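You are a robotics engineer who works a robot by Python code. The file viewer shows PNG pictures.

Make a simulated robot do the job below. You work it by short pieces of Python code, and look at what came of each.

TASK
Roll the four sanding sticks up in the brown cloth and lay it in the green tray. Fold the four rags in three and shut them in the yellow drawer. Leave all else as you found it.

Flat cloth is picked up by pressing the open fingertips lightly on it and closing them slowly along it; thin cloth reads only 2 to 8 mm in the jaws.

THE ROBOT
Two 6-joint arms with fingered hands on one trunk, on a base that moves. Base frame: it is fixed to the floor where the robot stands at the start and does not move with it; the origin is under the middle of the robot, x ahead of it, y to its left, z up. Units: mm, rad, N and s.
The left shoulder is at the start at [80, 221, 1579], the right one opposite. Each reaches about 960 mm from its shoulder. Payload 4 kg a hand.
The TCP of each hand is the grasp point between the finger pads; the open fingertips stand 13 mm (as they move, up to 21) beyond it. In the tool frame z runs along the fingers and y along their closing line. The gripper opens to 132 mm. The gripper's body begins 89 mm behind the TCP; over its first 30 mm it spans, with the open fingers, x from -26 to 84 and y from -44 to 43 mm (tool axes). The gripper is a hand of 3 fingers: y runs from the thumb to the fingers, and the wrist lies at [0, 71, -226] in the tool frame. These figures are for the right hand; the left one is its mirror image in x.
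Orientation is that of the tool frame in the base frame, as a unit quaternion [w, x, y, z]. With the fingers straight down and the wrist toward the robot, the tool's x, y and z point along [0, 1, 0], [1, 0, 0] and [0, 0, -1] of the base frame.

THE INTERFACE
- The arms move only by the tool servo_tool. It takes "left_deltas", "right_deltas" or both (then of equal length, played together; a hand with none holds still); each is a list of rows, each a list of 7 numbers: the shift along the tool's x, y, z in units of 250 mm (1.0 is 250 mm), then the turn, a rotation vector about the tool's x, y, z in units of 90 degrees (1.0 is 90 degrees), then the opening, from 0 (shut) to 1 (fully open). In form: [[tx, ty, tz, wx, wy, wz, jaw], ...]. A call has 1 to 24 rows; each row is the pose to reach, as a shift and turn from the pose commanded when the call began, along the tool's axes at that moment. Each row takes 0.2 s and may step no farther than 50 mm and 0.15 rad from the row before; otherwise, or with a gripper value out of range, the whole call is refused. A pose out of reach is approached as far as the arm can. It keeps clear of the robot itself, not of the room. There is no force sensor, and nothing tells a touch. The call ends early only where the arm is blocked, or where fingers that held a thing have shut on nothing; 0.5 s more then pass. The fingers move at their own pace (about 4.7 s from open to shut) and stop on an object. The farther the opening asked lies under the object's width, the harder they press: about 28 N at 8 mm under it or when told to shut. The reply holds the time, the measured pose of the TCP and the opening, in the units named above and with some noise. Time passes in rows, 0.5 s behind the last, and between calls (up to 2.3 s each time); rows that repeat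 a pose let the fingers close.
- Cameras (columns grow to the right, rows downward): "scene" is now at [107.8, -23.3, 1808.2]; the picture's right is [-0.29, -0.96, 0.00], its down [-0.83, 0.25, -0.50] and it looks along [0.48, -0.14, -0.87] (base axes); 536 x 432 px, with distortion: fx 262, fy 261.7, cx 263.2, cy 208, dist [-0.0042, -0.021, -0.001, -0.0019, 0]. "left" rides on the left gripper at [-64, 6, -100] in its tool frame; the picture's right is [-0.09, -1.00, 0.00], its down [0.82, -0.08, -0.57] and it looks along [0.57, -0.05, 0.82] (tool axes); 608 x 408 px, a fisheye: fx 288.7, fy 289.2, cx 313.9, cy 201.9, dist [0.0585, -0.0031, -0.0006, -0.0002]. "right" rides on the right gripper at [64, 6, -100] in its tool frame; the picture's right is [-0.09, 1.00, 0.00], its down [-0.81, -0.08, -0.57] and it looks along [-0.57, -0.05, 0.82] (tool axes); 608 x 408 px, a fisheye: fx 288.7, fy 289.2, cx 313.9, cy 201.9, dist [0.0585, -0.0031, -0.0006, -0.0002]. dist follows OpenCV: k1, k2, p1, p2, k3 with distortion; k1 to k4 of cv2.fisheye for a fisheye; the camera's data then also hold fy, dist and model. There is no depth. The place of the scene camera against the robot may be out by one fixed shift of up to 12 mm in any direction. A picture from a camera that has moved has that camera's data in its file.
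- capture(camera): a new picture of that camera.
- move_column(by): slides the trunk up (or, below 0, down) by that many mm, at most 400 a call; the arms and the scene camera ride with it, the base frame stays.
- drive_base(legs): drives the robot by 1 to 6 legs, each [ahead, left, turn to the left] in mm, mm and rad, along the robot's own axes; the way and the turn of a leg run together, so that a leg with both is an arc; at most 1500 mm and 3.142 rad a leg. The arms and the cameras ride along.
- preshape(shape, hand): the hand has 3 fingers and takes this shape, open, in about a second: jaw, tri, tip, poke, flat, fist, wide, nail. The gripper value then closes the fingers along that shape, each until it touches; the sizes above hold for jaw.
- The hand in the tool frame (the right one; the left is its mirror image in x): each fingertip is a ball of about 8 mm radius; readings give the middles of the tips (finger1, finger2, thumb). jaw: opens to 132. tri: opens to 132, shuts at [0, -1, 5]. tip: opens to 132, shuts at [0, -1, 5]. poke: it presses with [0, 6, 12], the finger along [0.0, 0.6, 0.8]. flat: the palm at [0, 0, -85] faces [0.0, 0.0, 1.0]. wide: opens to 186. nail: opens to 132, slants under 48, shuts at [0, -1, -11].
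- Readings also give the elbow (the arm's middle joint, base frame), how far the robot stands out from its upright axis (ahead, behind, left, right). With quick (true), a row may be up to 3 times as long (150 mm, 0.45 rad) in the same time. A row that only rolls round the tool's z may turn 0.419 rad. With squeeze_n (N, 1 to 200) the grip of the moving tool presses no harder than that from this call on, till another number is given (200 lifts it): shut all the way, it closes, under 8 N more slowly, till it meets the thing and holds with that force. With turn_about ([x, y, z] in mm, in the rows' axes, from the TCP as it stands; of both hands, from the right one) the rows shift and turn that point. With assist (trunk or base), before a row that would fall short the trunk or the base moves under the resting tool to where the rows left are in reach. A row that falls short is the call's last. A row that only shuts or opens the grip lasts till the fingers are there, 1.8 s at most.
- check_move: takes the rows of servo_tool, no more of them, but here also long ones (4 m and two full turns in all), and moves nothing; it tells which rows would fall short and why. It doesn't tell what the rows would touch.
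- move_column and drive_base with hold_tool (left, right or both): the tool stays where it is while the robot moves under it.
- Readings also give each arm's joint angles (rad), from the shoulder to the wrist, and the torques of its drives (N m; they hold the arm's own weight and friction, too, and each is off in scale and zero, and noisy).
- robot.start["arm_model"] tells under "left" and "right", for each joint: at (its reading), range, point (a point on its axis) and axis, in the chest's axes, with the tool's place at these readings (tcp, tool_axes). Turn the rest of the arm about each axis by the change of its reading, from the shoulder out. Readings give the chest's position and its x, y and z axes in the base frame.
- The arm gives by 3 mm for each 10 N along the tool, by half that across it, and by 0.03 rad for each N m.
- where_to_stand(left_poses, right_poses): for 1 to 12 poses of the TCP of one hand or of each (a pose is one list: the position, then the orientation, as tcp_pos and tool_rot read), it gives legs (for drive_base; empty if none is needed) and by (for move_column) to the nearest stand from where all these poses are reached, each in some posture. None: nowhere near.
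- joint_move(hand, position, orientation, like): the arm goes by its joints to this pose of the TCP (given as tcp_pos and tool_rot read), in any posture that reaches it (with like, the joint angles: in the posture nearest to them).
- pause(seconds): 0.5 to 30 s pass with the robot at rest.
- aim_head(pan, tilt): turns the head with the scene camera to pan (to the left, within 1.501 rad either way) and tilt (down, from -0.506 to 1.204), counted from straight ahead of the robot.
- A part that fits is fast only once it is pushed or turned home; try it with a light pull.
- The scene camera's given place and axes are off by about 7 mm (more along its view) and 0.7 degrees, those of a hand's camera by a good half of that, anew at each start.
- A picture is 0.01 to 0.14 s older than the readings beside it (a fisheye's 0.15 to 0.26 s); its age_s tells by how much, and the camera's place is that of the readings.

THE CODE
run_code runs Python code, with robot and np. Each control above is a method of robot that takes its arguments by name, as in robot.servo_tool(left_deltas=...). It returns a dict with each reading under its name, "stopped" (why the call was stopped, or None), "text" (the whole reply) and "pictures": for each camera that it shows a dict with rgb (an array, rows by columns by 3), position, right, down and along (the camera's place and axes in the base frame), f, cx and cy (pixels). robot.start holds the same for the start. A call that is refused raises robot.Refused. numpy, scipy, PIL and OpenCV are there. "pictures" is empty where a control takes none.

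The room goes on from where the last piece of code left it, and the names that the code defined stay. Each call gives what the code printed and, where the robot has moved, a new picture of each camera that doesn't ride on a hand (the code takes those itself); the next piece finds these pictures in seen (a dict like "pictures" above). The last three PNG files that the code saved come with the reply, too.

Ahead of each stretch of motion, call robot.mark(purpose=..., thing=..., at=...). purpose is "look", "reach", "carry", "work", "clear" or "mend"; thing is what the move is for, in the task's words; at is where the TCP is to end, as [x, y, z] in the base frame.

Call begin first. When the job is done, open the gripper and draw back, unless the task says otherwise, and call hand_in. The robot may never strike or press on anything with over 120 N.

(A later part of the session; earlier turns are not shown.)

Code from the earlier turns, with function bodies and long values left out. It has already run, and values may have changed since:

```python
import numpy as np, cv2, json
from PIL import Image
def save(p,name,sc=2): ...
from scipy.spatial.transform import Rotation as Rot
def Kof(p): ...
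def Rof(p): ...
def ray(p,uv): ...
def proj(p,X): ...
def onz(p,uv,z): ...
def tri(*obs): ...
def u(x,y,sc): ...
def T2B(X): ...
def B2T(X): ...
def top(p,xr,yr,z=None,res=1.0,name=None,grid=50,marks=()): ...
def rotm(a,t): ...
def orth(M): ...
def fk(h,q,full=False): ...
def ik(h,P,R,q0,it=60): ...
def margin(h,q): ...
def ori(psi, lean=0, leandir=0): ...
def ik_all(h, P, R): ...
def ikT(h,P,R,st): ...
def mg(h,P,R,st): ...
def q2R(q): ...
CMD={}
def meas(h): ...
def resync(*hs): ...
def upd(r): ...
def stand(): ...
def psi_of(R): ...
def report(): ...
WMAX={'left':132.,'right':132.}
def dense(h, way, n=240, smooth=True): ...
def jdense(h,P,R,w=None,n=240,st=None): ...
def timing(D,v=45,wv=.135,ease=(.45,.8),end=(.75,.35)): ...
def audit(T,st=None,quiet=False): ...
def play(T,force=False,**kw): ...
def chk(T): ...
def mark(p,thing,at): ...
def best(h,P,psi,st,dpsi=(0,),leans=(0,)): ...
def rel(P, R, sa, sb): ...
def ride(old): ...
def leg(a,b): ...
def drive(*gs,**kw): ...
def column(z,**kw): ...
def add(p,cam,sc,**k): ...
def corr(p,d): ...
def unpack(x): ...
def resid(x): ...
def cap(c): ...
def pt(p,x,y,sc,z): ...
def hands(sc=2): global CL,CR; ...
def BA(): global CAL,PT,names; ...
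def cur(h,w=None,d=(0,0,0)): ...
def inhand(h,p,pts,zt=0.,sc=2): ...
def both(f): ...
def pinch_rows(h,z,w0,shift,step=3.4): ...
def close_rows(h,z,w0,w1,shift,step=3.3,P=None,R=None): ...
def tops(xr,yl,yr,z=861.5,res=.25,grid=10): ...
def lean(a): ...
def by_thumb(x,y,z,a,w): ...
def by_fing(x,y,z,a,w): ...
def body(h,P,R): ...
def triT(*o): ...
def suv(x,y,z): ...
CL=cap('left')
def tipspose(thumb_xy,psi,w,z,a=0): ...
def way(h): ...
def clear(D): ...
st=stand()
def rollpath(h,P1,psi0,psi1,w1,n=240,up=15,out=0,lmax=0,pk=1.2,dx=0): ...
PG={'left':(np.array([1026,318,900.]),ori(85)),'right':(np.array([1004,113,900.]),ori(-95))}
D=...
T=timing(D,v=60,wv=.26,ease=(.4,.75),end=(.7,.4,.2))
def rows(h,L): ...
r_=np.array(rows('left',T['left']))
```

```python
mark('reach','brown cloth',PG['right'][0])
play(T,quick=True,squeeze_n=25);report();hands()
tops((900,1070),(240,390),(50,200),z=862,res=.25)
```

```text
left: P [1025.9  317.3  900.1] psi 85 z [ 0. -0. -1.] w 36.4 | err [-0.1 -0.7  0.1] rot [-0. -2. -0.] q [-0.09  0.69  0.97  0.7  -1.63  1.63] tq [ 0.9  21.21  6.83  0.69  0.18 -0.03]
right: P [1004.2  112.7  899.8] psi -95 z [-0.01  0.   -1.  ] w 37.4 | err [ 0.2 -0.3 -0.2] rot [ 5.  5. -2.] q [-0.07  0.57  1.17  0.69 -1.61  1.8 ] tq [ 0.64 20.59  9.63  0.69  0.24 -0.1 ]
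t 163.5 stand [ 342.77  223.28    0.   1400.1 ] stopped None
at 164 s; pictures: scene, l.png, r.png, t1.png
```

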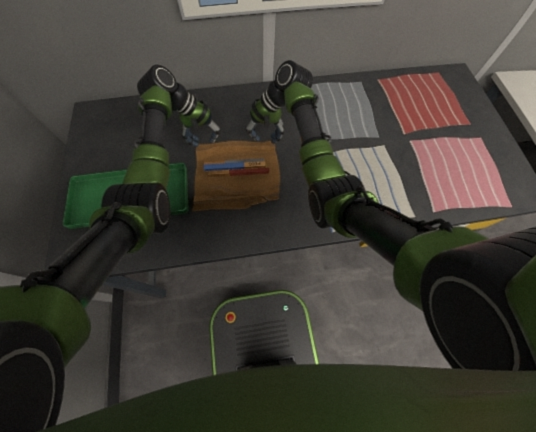

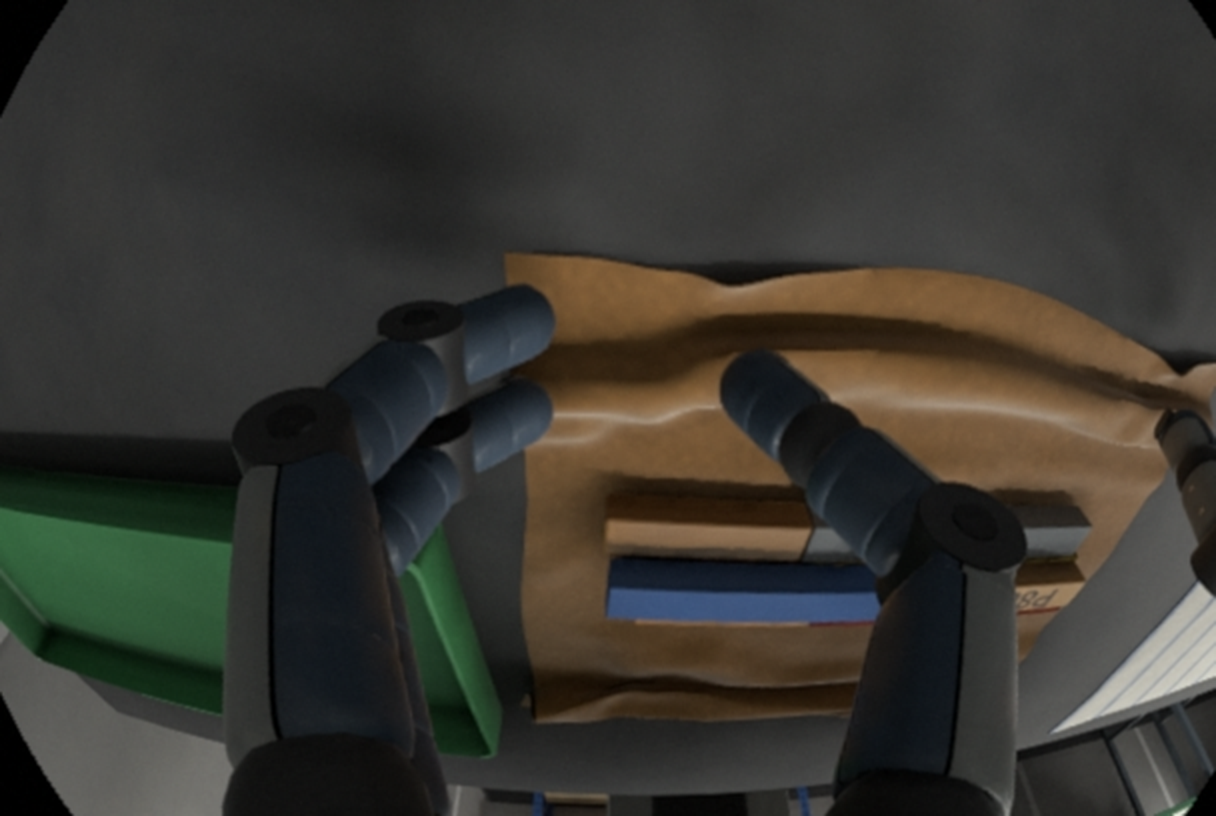

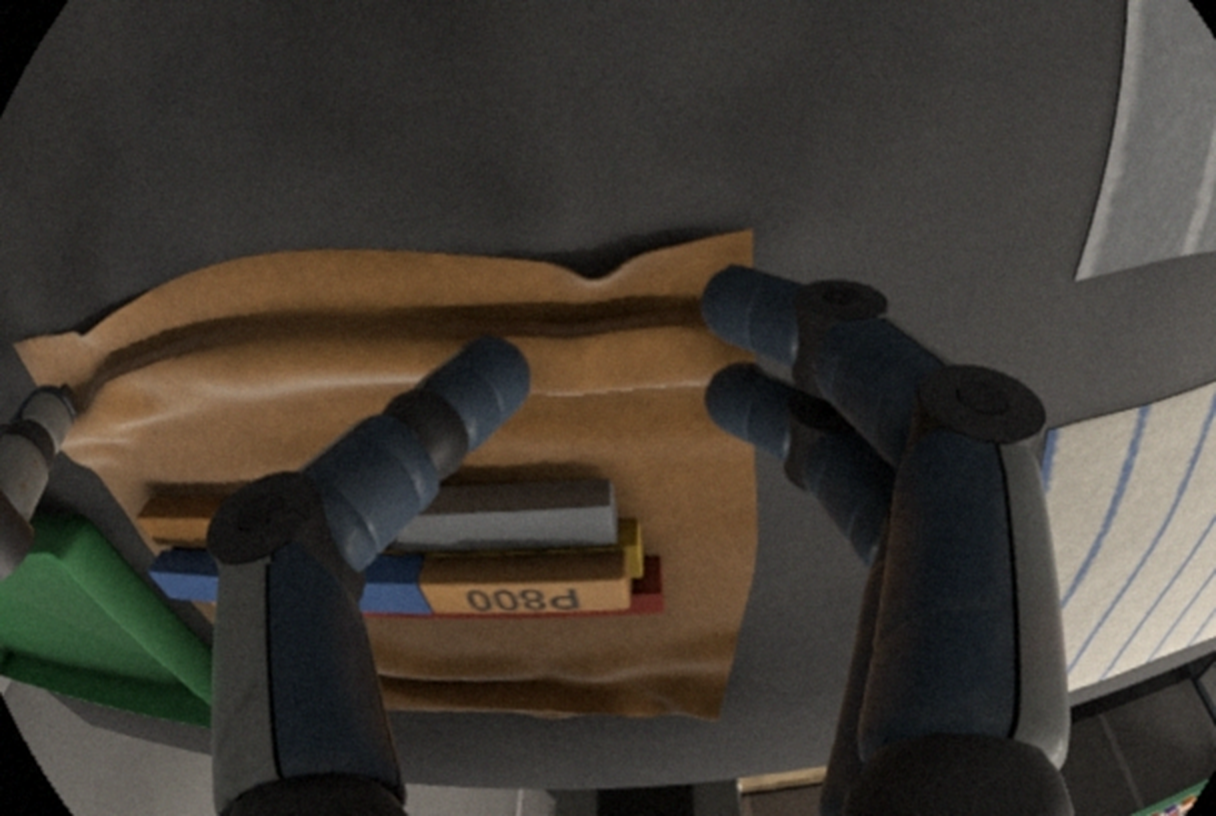

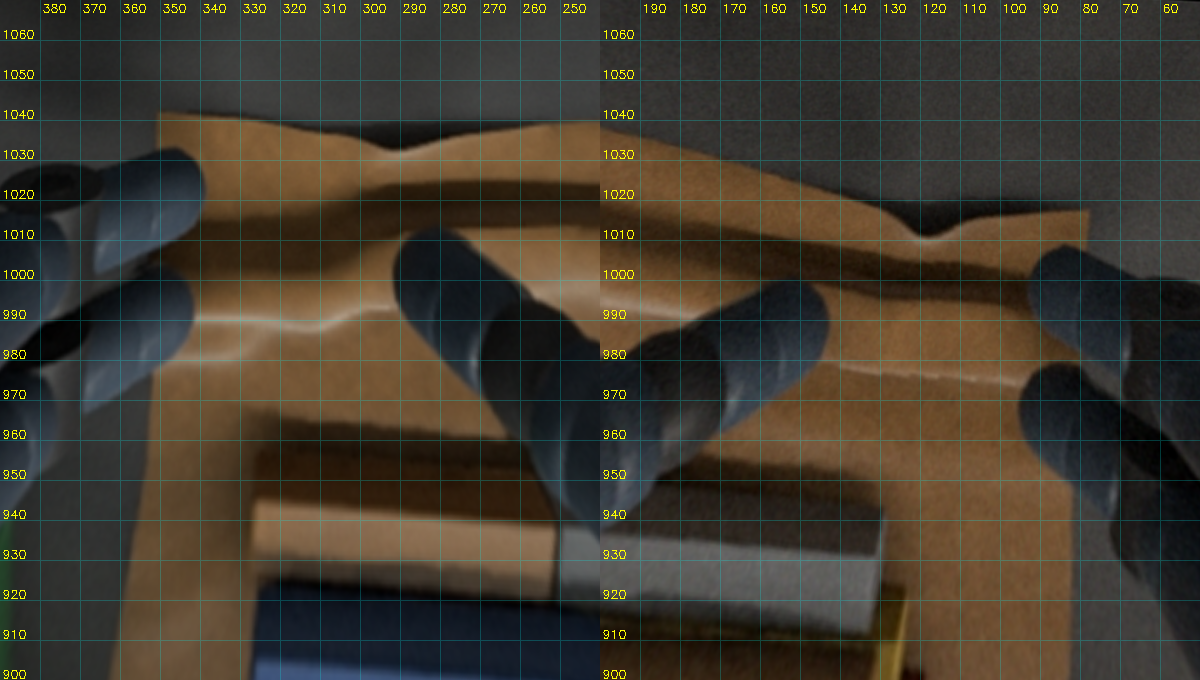

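```python
def pinch(spec,z=871.1,a=-2,frac=.35,lift=None):
    # spec: h -> (thumb_xy,psi,w0)
    T={};n=int(max(s[2] for s in spec.values())//3.4)
    G={h:tipspose(s[0],s[1],s[2],z,a) for h,s in spec.items()}
    T=timing({h:dense(h,[(G[h][0]+[0,0,7],G[h][1],G[h][2])]) for h in spec},v=22,ease=(.7,),end=(.6,))
    for h,(P,R,w) in G.items():
        T[h]+=[(P+[0,0,2.5],R,w),(P,R,w)]
        yd=np.r_[R[:2,1],0]
        T[h]+=[(P-yd*frac*w*(i+1)/n,R,w*(1-(i+1)/n)) for i in range(n)]
        T[h]+=[T[h][-1]]
    return T
T=pinch({'left':((1023.5,281),85,43),'right':((1008,143),-95,39)})
print(len(T['left']));mark('reach','brown cloth',T['right'][-1][0])
for h in T:
    P,R,w=T[h][-1];T[h]+=[(P+[0,0,5],R,0),(P+[-2,0,16],R,0)]
play(T,squeeze_n=25);report();hands()
```

```text
17
STOPPED stopped in row 19 (left hand): the held thing left the tool; the commanded pose is now the measured one
left: P [1023.1  295.3  887.2] psi 85 z [ 0.    0.03 -1.  ] w 0.0 | err [ 0.3 -0.6  0.1] rot [-1.  0. -0.] q [-0.14  0.69  0.93  0.66 -1.58  1.65] tq [ 0.35 20.42  7.19  0.59  0.06  0.05]
right: P [1004.8  128.   886.8] psi -95 z [-0.01 -0.04 -1.  ] w 3.4 | err [ 0.  -0.7 -0.3] rot [-1.  2. -2.] q [-0.11  0.58  1.13  0.65 -1.56  1.81] tq [ 0.09 21.23  9.91  0.7   0.14  0.02]
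t 168.1 stand [ 342.99  223.34    0.   1400.1 ] stopped stopped in row 19 (left hand): the held thing left the tool; the commanded pose is now the measured one
Traceback (most recent call last):
  File "code73", line 16, in <module>
    play(T,squeeze_n=25);report();hands()
    ~~~~^^^^^^^^^^^^^^^^
  File "code9", line 74, in play
    if r['stopped']: print('STOPPED',r['stopped']);report();raise RuntimeError('stopped')
                                                            ^^^^^^^^^^^^^^^^^^^^^^^^^^^^^
RuntimeError: stopped
at 168 s; pictures: scene
```

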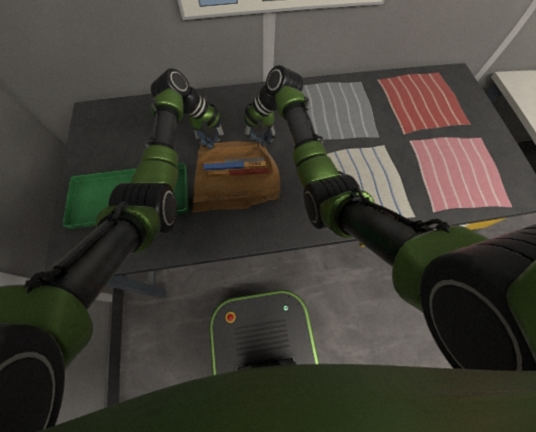

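```python
hands();tops((900,1070),(240,390),(50,200),z=862,res=.25)
```

```text
at 171 s; pictures: l.png, r.png, t1.png
```

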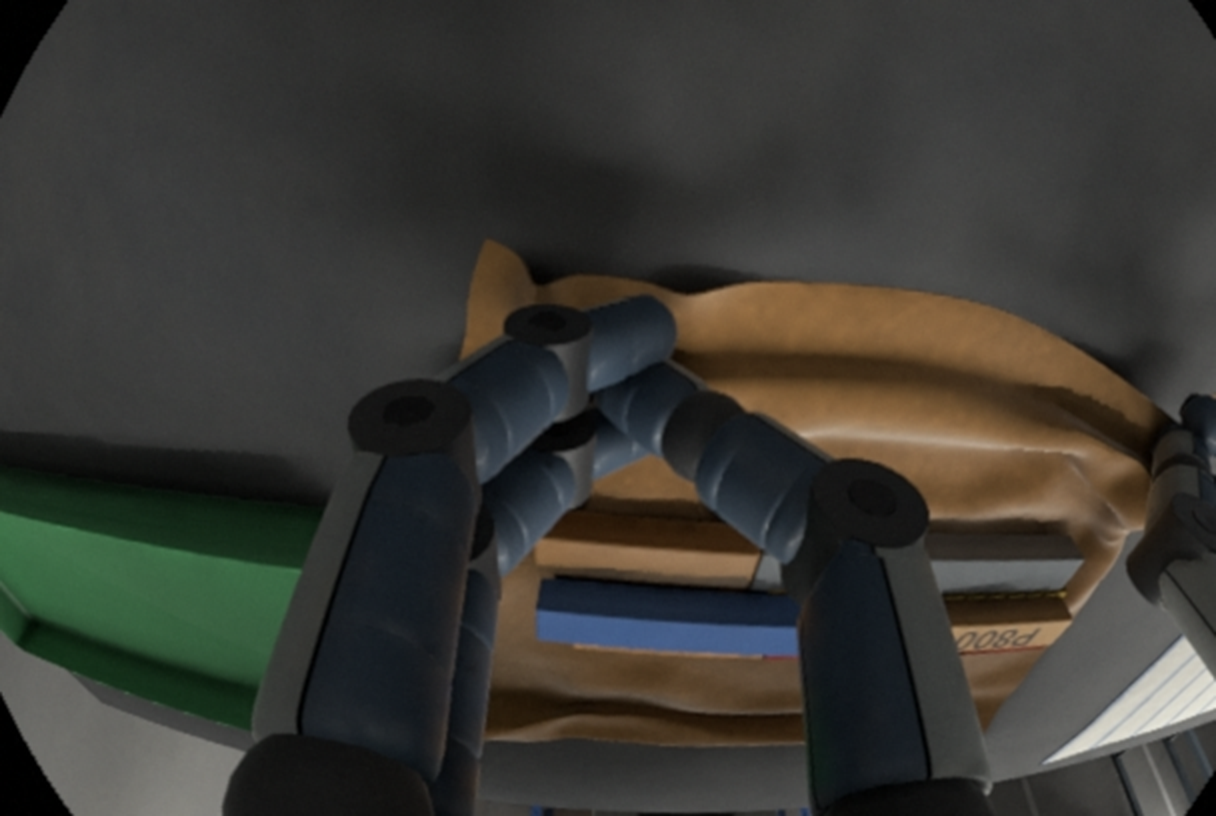

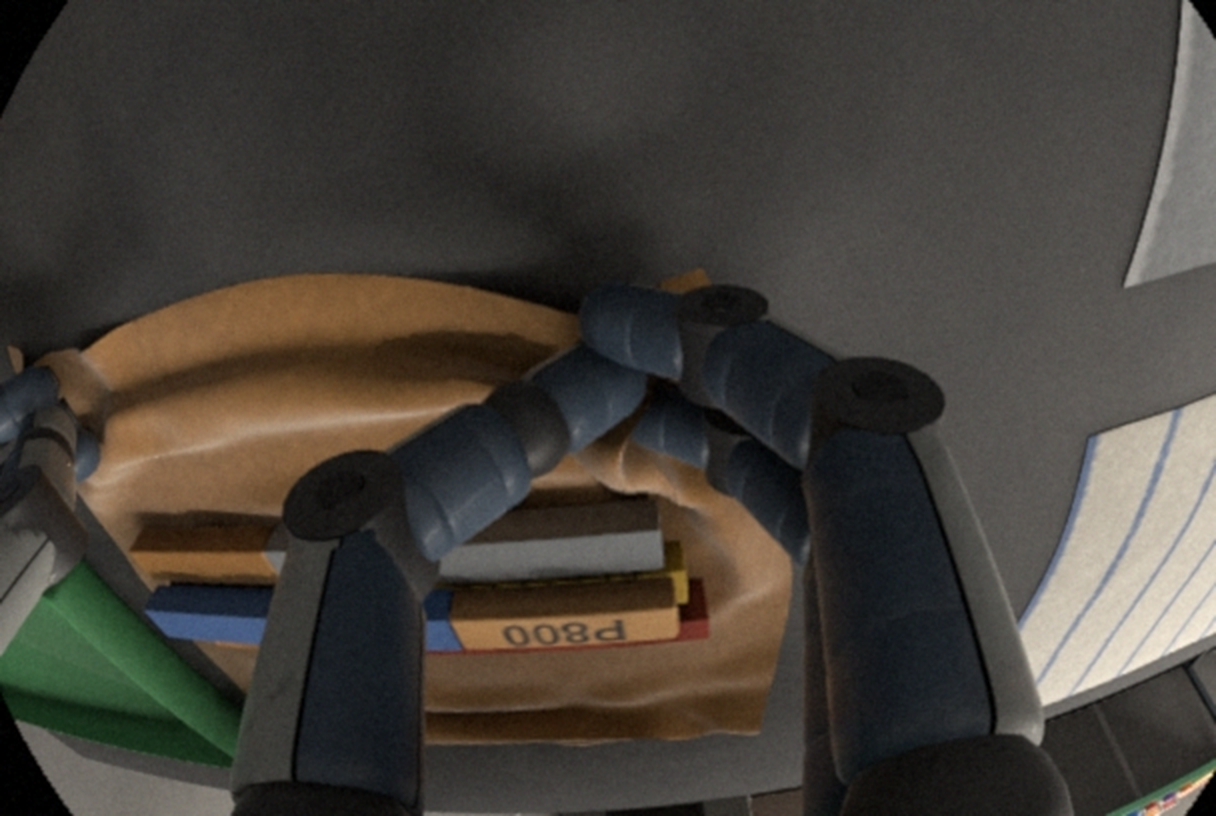

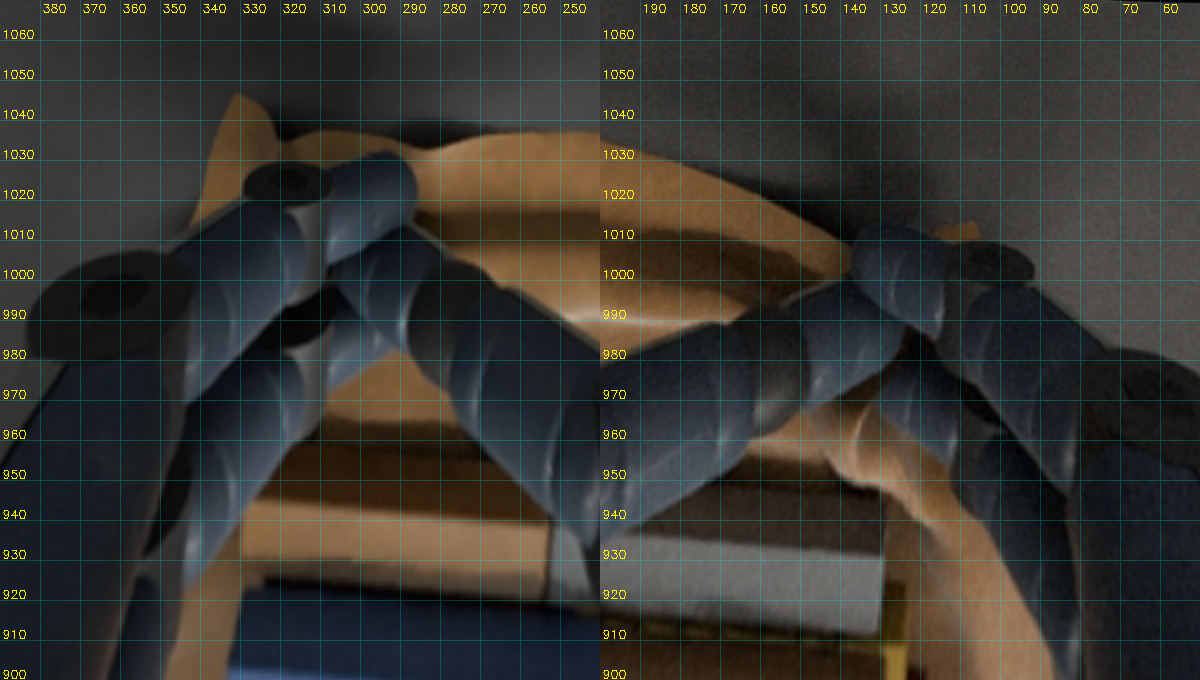

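```python
resync();CMD['left'][2]=0;CMD['right'][2]=0
def pinch(spec,z=871.1,a=-2,frac=.35,pre=None):
    n=int(max(s[2] for s in spec.values())//3.4)
    G={h:tipspose(s[0],s[1],s[2],z,a) for h,s in spec.items()}
    T=timing({h:dense(h,[(G[h][0]+[0,0,7 if pre is None else pre],G[h][1],G[h][2])]) for h in spec},v=22,ease=(.7,),end=(.6,))
    if pre is not None:
        for h,(P,R,w) in G.items(): T[h]=[(p,r,w) for p,r,_ in T[h]]+[(P+[0,0,pre],R,w)]*int(max(0,max(abs(G[k][2]-CMD[k][2]) for k in G)/5.6-len(T[h])-1))+[(P+[0,0,8],R,w)]
    for h,(P,R,w) in G.items():
        T[h]+=[(P+[0,0,2.5],R,w),(P,R,w)]
        yd=np.r_[R[:2,1],0]
        T[h]+=[(P-yd*frac*w*(i+1)/n,R,w*(1-(i+1)/n)) for i in range(n)]
        T[h]+=[T[h][-1]]
    return T
T=pinch({'left':((1020.5,268),85,49)},z=870.8,a=-1,frac=.33,pre=18)
print(len(T['left']));mark('mend','brown cloth',T['left'][-1][0])
L=T['left'];k=len(L)-17
play({'left':L[:k-1]});hands();report()
tops((900,1070),(240,390),(50,200),z=862,res=.25)
```

```text
25
left: P [1023.6  301.2  889.2] psi 85 z [ 0.    0.02 -1.  ] w 48.6 | err [0.2 0.3 0.4] rot [ 1.  1. -0.] q [-0.13  0.69  0.94  0.68 -1.59  1.64] tq [ 0.11 20.67  7.03  0.59  0.09  0.01]
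right: P [1004.7  128.1  886.9] psi -95 z [-0.   -0.04 -1.  ] w 3.4 | err [-0.1  0.   0.1] rot [-0. -2.  0.] q [-0.11  0.58  1.13  0.65 -1.56  1.81] tq [ 0.1  21.04  9.53  0.64  0.19 -0.06]
t 172.6 stand [ 342.77  223.28    0.   1400.1 ] stopped None
at 173 s; pictures: scene, l.png, r.png, t1.png
```

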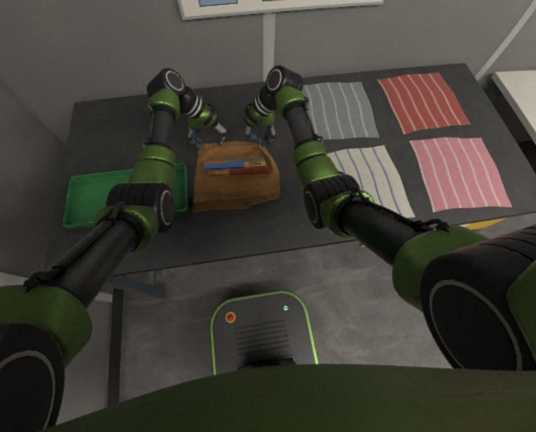

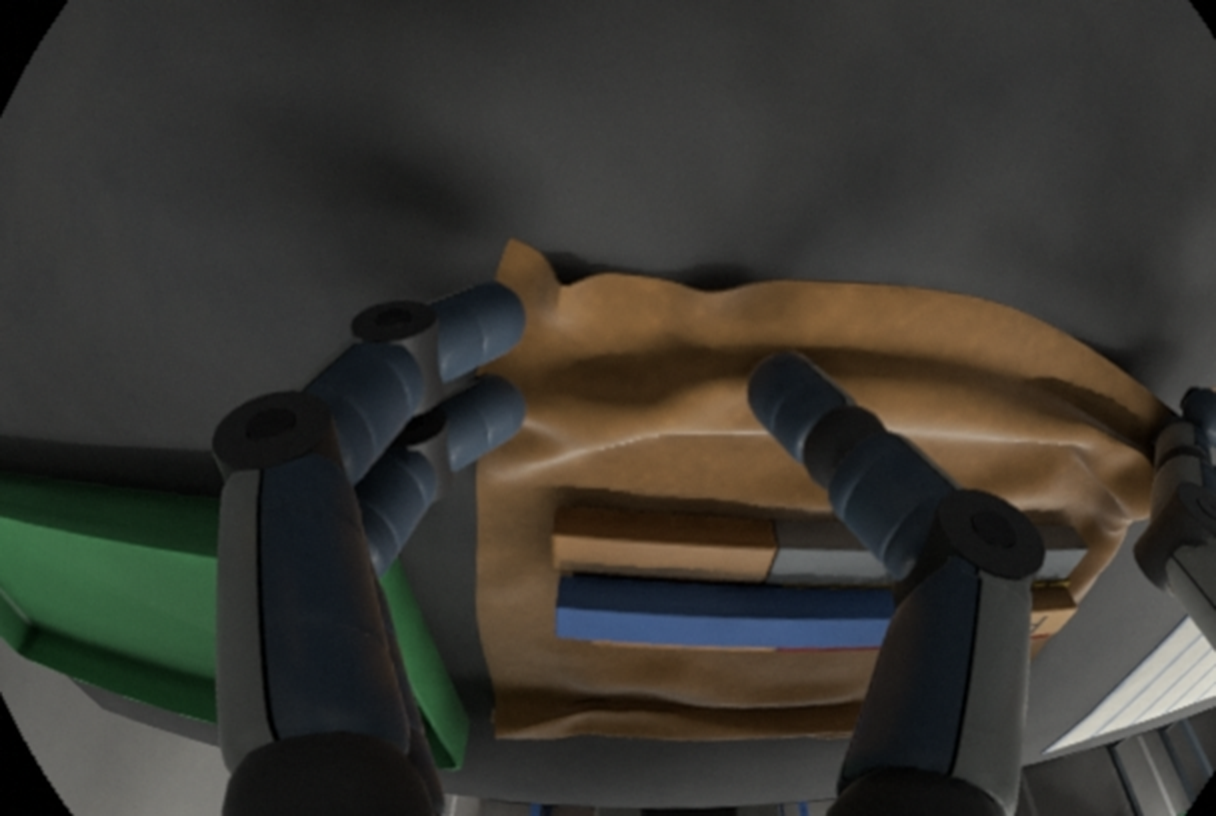

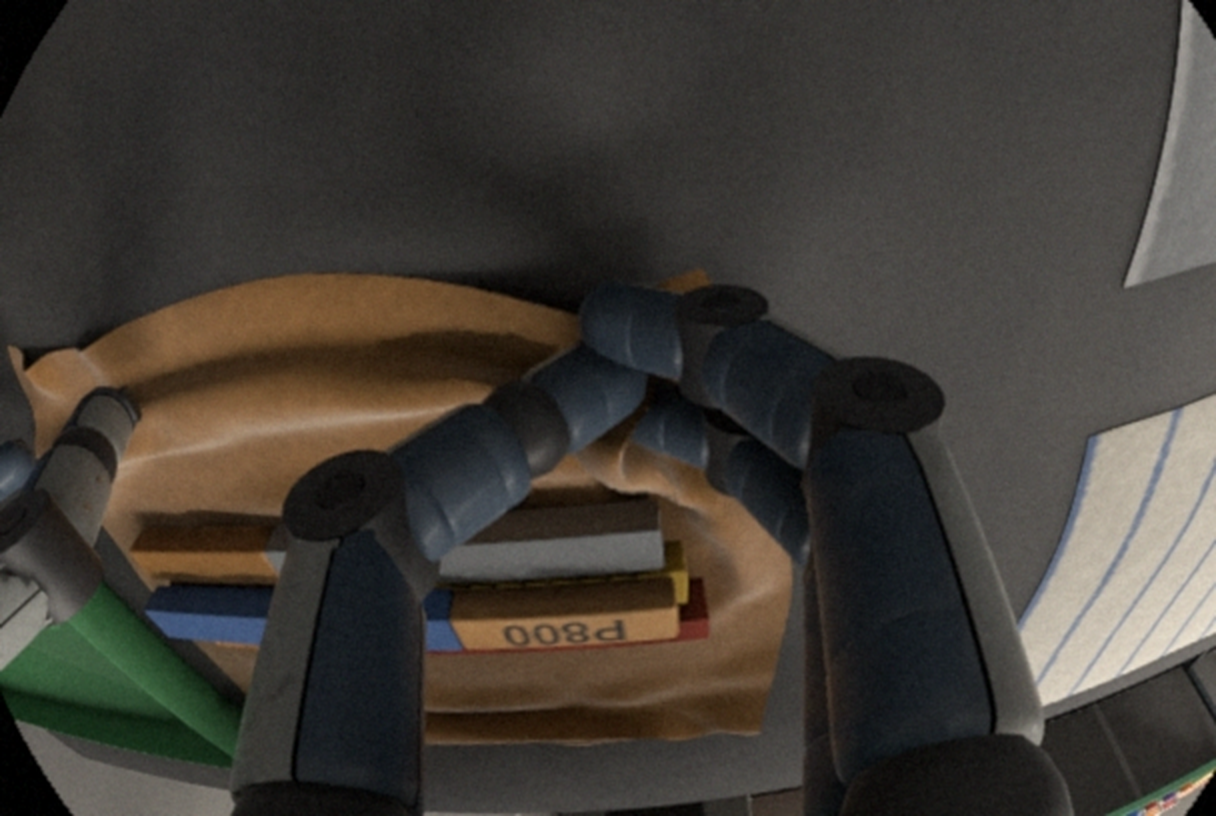

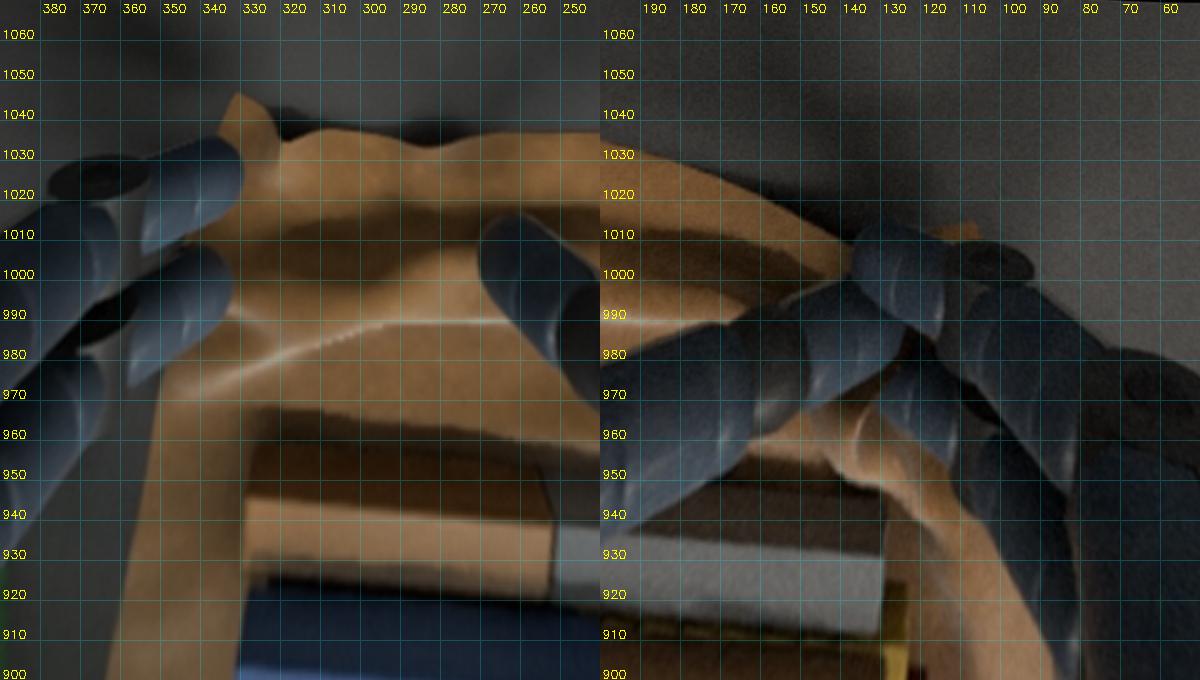

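```python
L2=[(p+[-1,-5,0],r,w) for p,r,w in L[k-1:]]
play({'left':L2});report();hands()
```

```text
left: P [1021.3  279.8  872.6] psi 85 z [ 0.    0.02 -1.  ] w 7.8 | err [0.3 0.1 1.8] rot [ 1.  1. -0.] q [-0.16  0.7   0.87  0.68 -1.52  1.63] tq [-0.54 19.37  5.5   0.58  0.25  0.02]
right: P [1004.6  128.1  887.1] psi -95 z [-0.   -0.04 -1.  ] w 3.4 | err [-0.2  0.   0.3] rot [-0. -2.  0.] q [-0.11  0.58  1.13  0.65 -1.56  1.81] tq [ 0.11 21.01  9.69  0.66  0.19 -0.05]
t 176.4 stand [ 342.17  223.3     0.   1400.1 ] stopped None
at 177 s; pictures: scene, l.png, r.png
```

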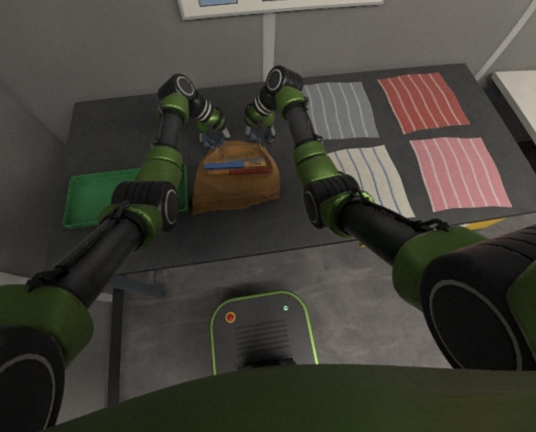

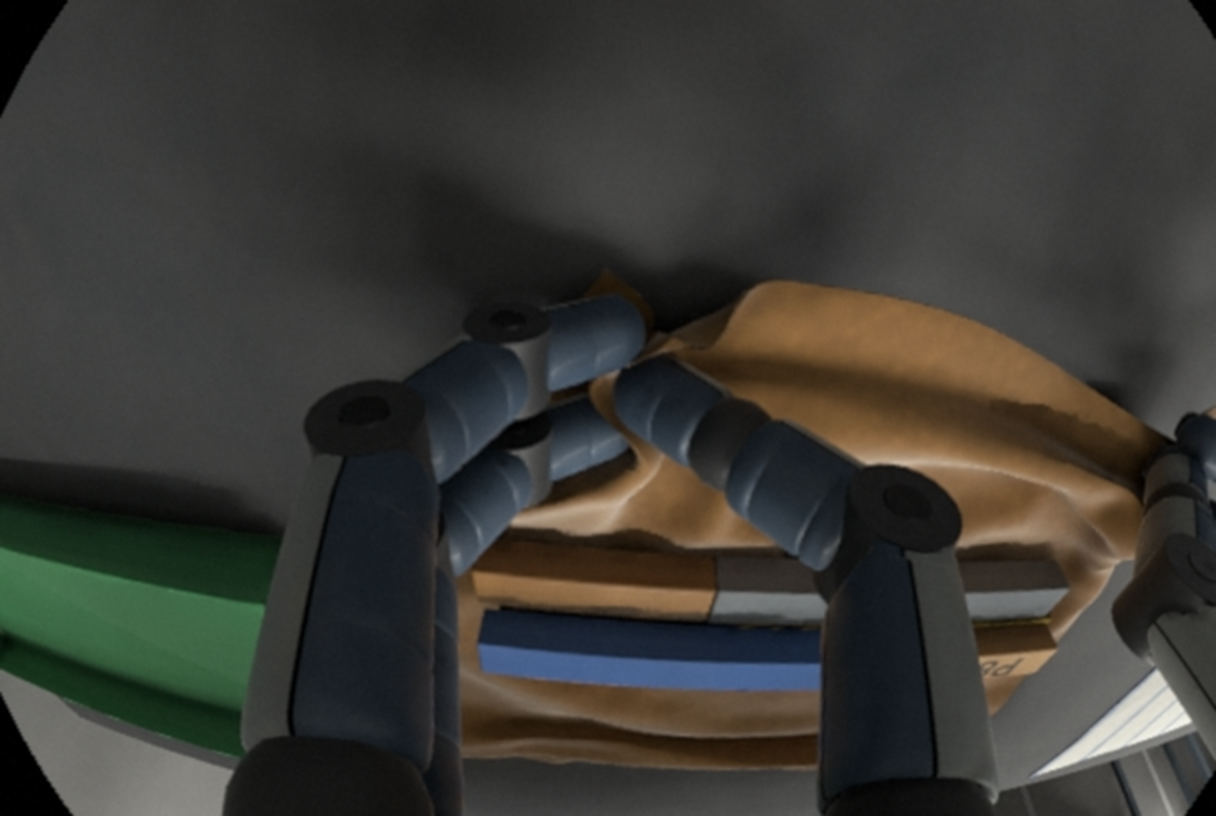

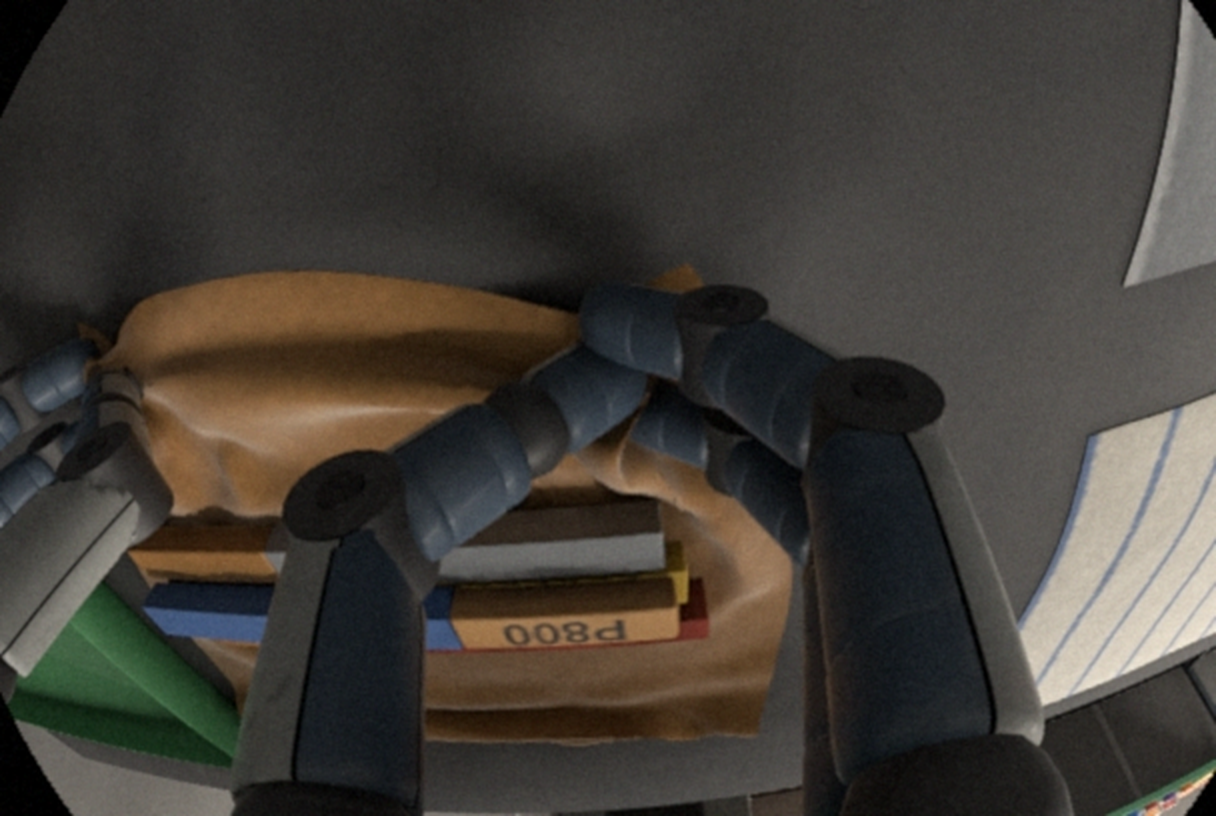

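```python
piv={'left':956.,'right':944.5}
def arc(h):
    P0=CMD[h][0];p=piv[h];R=ori(85 if h=='left' else -95);y=P0[1]
    pts=[(p+50,909),(p+25,930),(p-5,935),(p-33,924),(p-54,901)]
    if h=='right': pts[0]=(p+46,912)
    return dense(h,[([x,y+(P0[0]-x)*.07,z],R,0,i+1) for i,(x,z) in enumerate(pts)])
T=timing(both(arc),v=20,ease=(.4,.7),end=(.7,.35));audit(T)
mark('work','brown cloth',T['right'][-1][0])
play(T);report();hands()
```

```text
left 11 rows; margin 0.23 at 7 [-0.17  0.42  1.49  0.71 -1.78  1.86] max joint step 0.11 elbow min 0.87
right 11 rows; margin 0.28 at 6 [-0.12  0.4   1.55  0.69 -1.73  1.97] max joint step 0.08 elbow min 1.13
left: P [901.6 288.3 901.4] psi 85 z [ 0. -0. -1.] w 7.3 | err [-0.4  0.2  0.4] rot [-3. -4. -0.] q [-0.17  0.33  1.56  0.71 -1.75  1.84] tq [ 0.31 14.76  6.51  0.55  0.19  0.04]
right: P [890.5 136.5 901.4] psi -95 z [ 0. -0. -1.] w 3.4 | err [-0.   0.5  0.4] rot [-0. -2. -2.] q [-0.14  0.26  1.66  0.68 -1.69  1.96] tq [-0.13 14.4   9.03  0.66  0.26 -0.02]
t 179.3 stand [ 341.36  223.36    0.   1400.1 ] stopped None
at 180 s; pictures: scene, l.png, r.png
```

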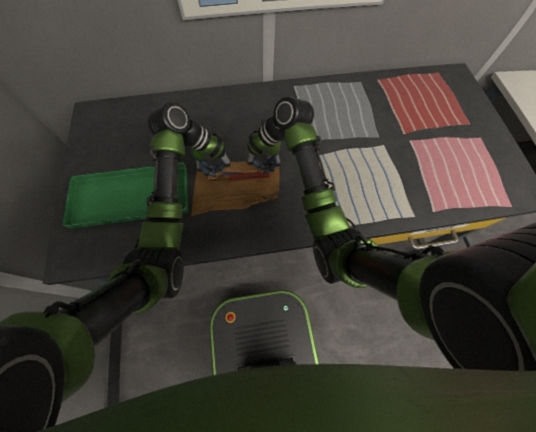

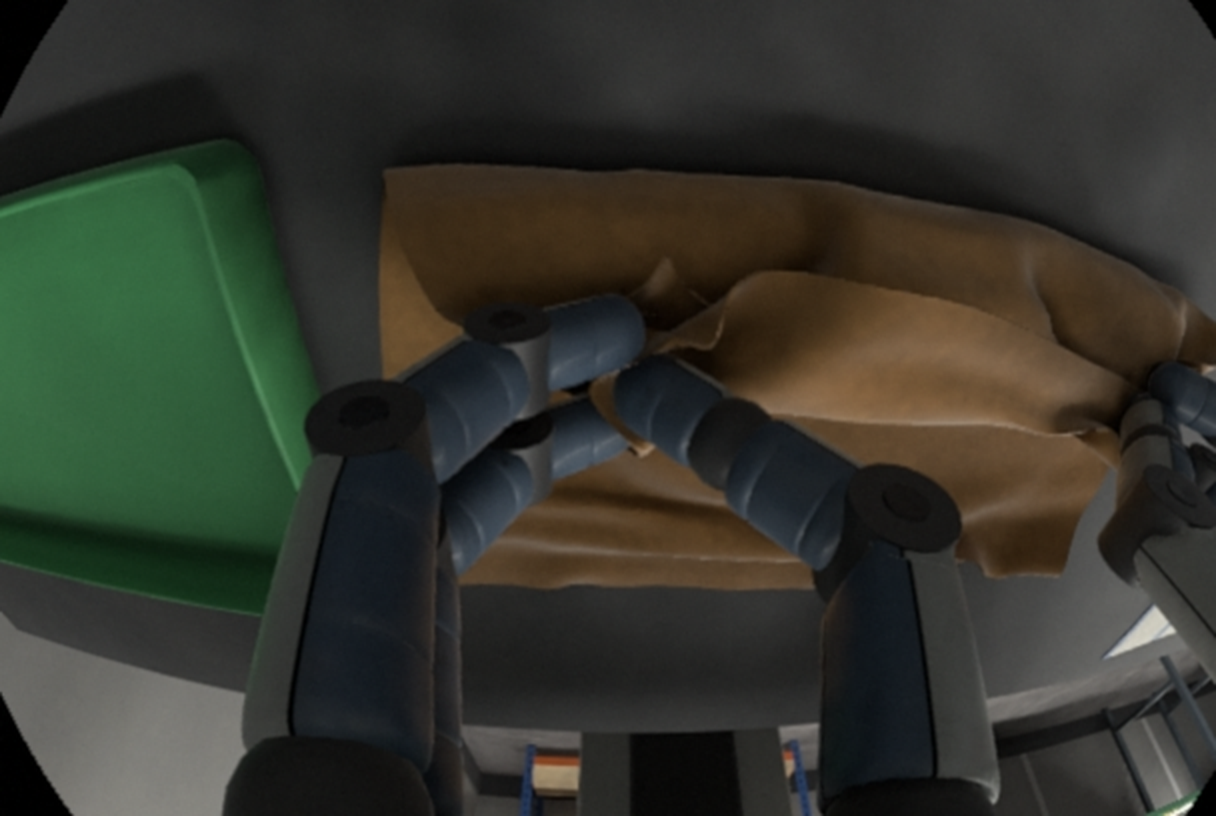

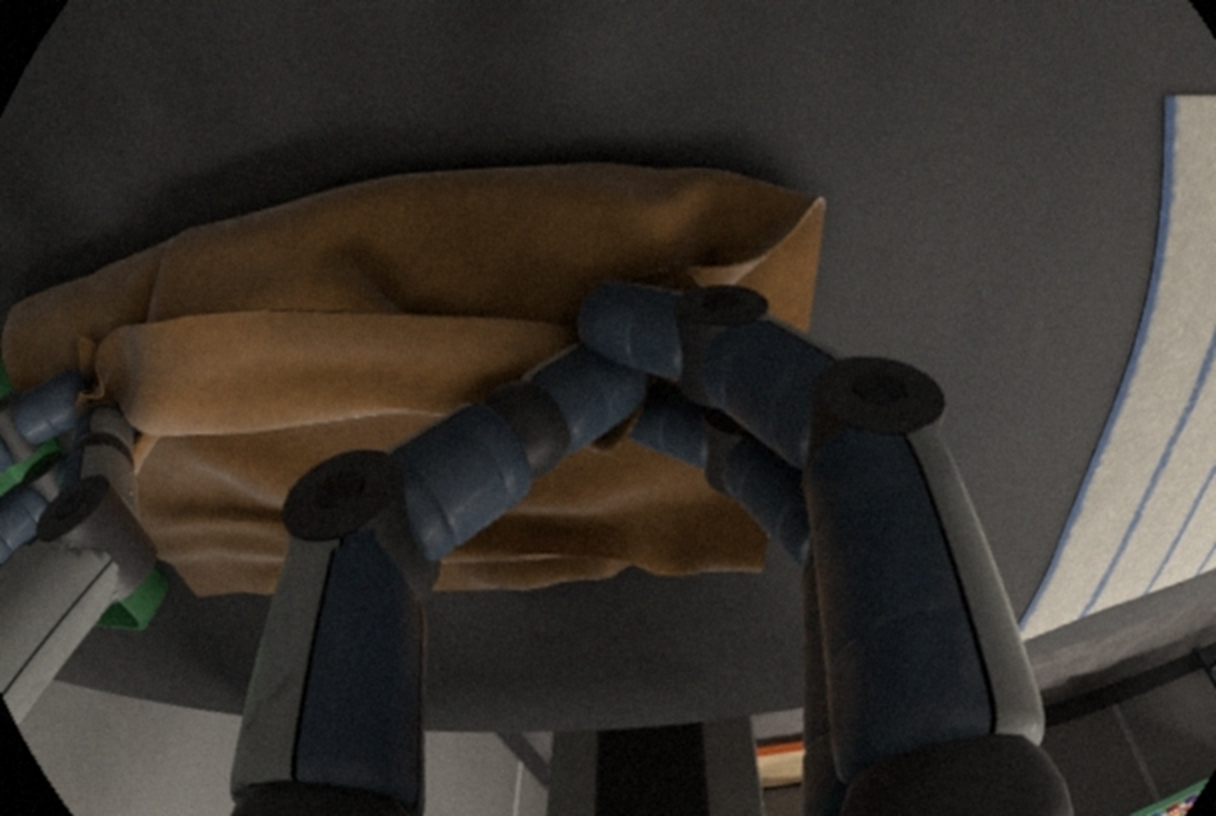

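```python
a=top(CL,(760,990),(190,400),z=866,res=.35,grid=10);b=top(CR,(760,990),(50,260),z=866,res=.35,grid=10);Image.fromarray(np.hstack([a,b])).save('t1.png')
a=top(CL,(850,990),(120,330),z=888,res=.35,grid=10);b=top(CR,(850,990),(120,330),z=888,res=.35,grid=10);Image.fromarray(np.hstack([a,b])).save('t2.png')
P=cap('scene');top(P,(720,1060),(0,450),z=875,res=0.5,name='t.png',grid=50)
```

```text
at 183 s; pictures: t1.png, t2.png, t.png
```

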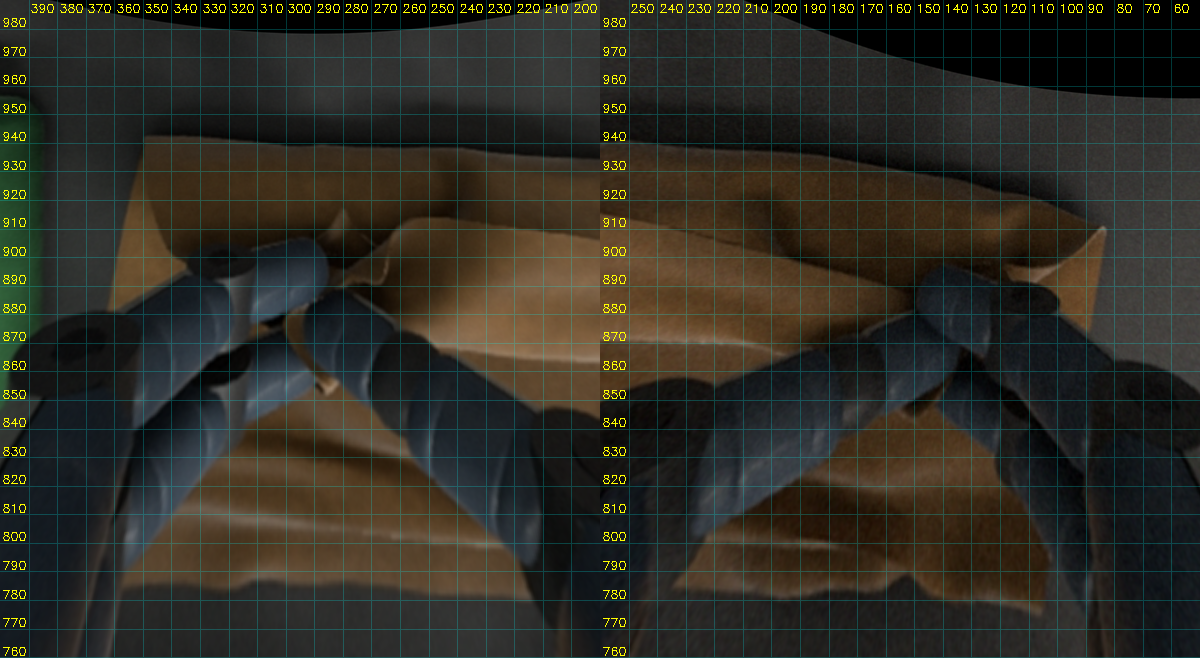

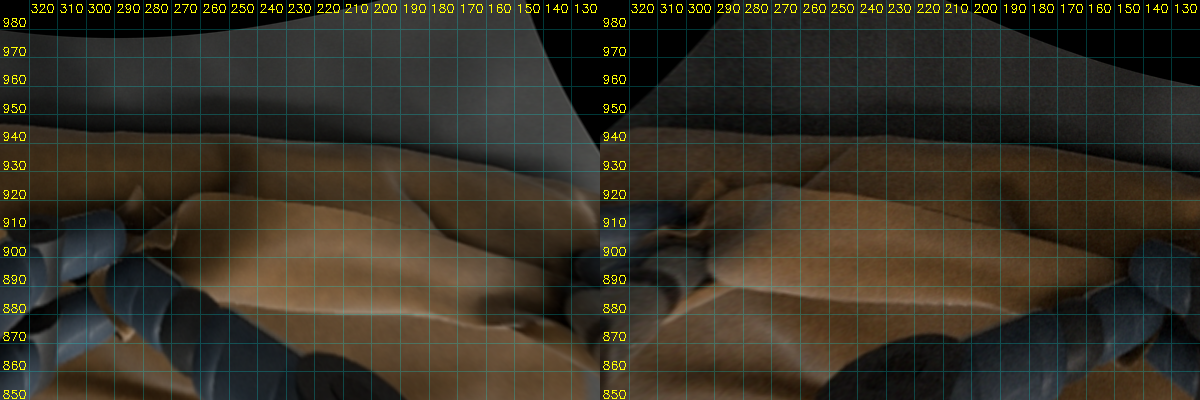

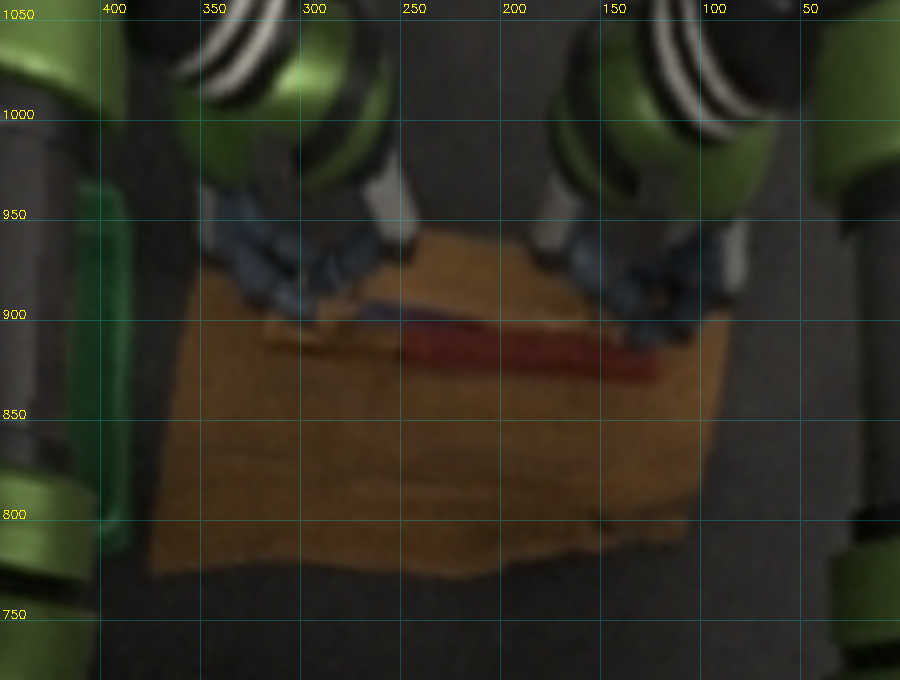

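```python
PS={'left':85,'right':-95}
def tipway(h):
    P0=CMD[h][0];return dense(h,[(P0+[-8,.7,5],ori(PS[h],32,-5),0,1),(P0+[-15,1.3,4],ori(PS[h],66,-5),0,2)])
T=timing(both(tipway),wv=.145,ease=(.6,),end=(.6,));audit(T)
for h in T:
    P,R,_=T[h][-1];print(np.round(body(h,P,R)))
    sg=1 if h=='left' else -1
    T[h]+=[(P,R,16),(P-R[:,2]*4+[0,sg*2,0],R,24),(P-R[:,2]*12+[0,sg*4,4],R,30),(P-R[:,2]*22+[0,sg*4,12],R,36)]
audit(T);chk(T)
```

```text
left 9 rows; margin 0.30 at 0 [-0.18  0.28  1.62  0.69 -1.7   1.8 ] max joint step 0.22 elbow min 1.62
right 9 rows; margin 0.36 at 0 [-0.14  0.21  1.71  0.66 -1.64  1.92] max joint step 0.19 elbow min 1.71
[[ 894.  319.  903.]
 [ 889.  259.  903.]
 [ 851.  348.  923.]
 [ 841.  238.  923.]
 [ 825.  301. 1010.]
 [ 787.  298.  950.]
 [ 688.  378.  997.]]
[[ 877.  107.  903.]
 [ 883.  167.  903.]
 [ 830.   86.  923.]
 [ 839.  196.  923.]
 [ 812.  137. 1010.]
 [ 775.  146.  950.]
 [ 664.   85.  997.]]
left 13 rows; margin 0.30 at 0 [-0.18  0.28  1.62  0.69 -1.7   1.8 ] max joint step 0.22 elbow min 1.62
right 13 rows; margin 0.36 at 0 [-0.14  0.21  1.71  0.66 -1.64  1.92] max joint step 0.19 elbow min 1.71
every row is in reach
left fingertips at the last pose, as now bent (base frame): [[798.0, 467.0, 936.0], [789.0, 466.0, 914.0], [792.0, 456.0, 926.0]]
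right fingertips at the last pose, as now bent (base frame): [[819.0, 299.0, 936.0], [811.0, 293.0, 914.0], [812.0, 303.0, 926.0]]
at 183 s; pictures: scene
```

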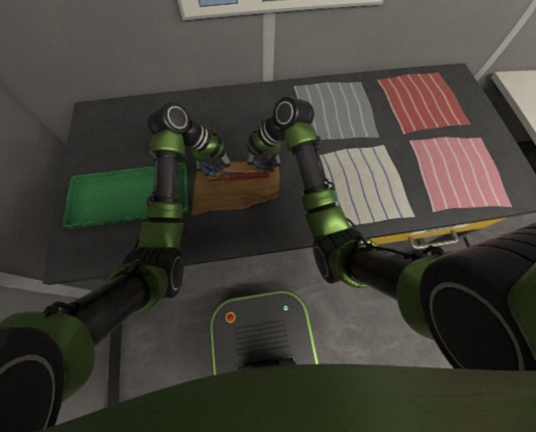

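```python
mark('work','brown cloth',T['right'][8][0])
REL={h:T[h][9:] for h in T}
play({h:T[h][:9] for h in T});report();hands()
```

```text
left: P [886.8 289.8 905.1] psi 85 z [ 0.91 -0.08 -0.41] w 7.0 | err [-0.2  0.4  0.1] rot [0. 2. 4.] q [-0.24 -0.28  1.87  1.01 -0.67  0.75] tq [-0.13  3.91  7.71  0.55  0.63 -0.17]
right: P [874.9 137.4 904.9] psi -95 z [ 0.91 -0.08 -0.4 ] w 2.6 | err [-0.6  0.1 -0.1] rot [ 2. -3.  1.] q [-0.33 -0.33  1.9   0.78 -0.45  1.02] tq [ 0.59  3.77 10.32  0.25  0.67 -0.17]
t 184.9 stand [ 339.23  223.38    0.   1400.1 ] stopped None
at 185 s; pictures: scene, l.png, r.png
```

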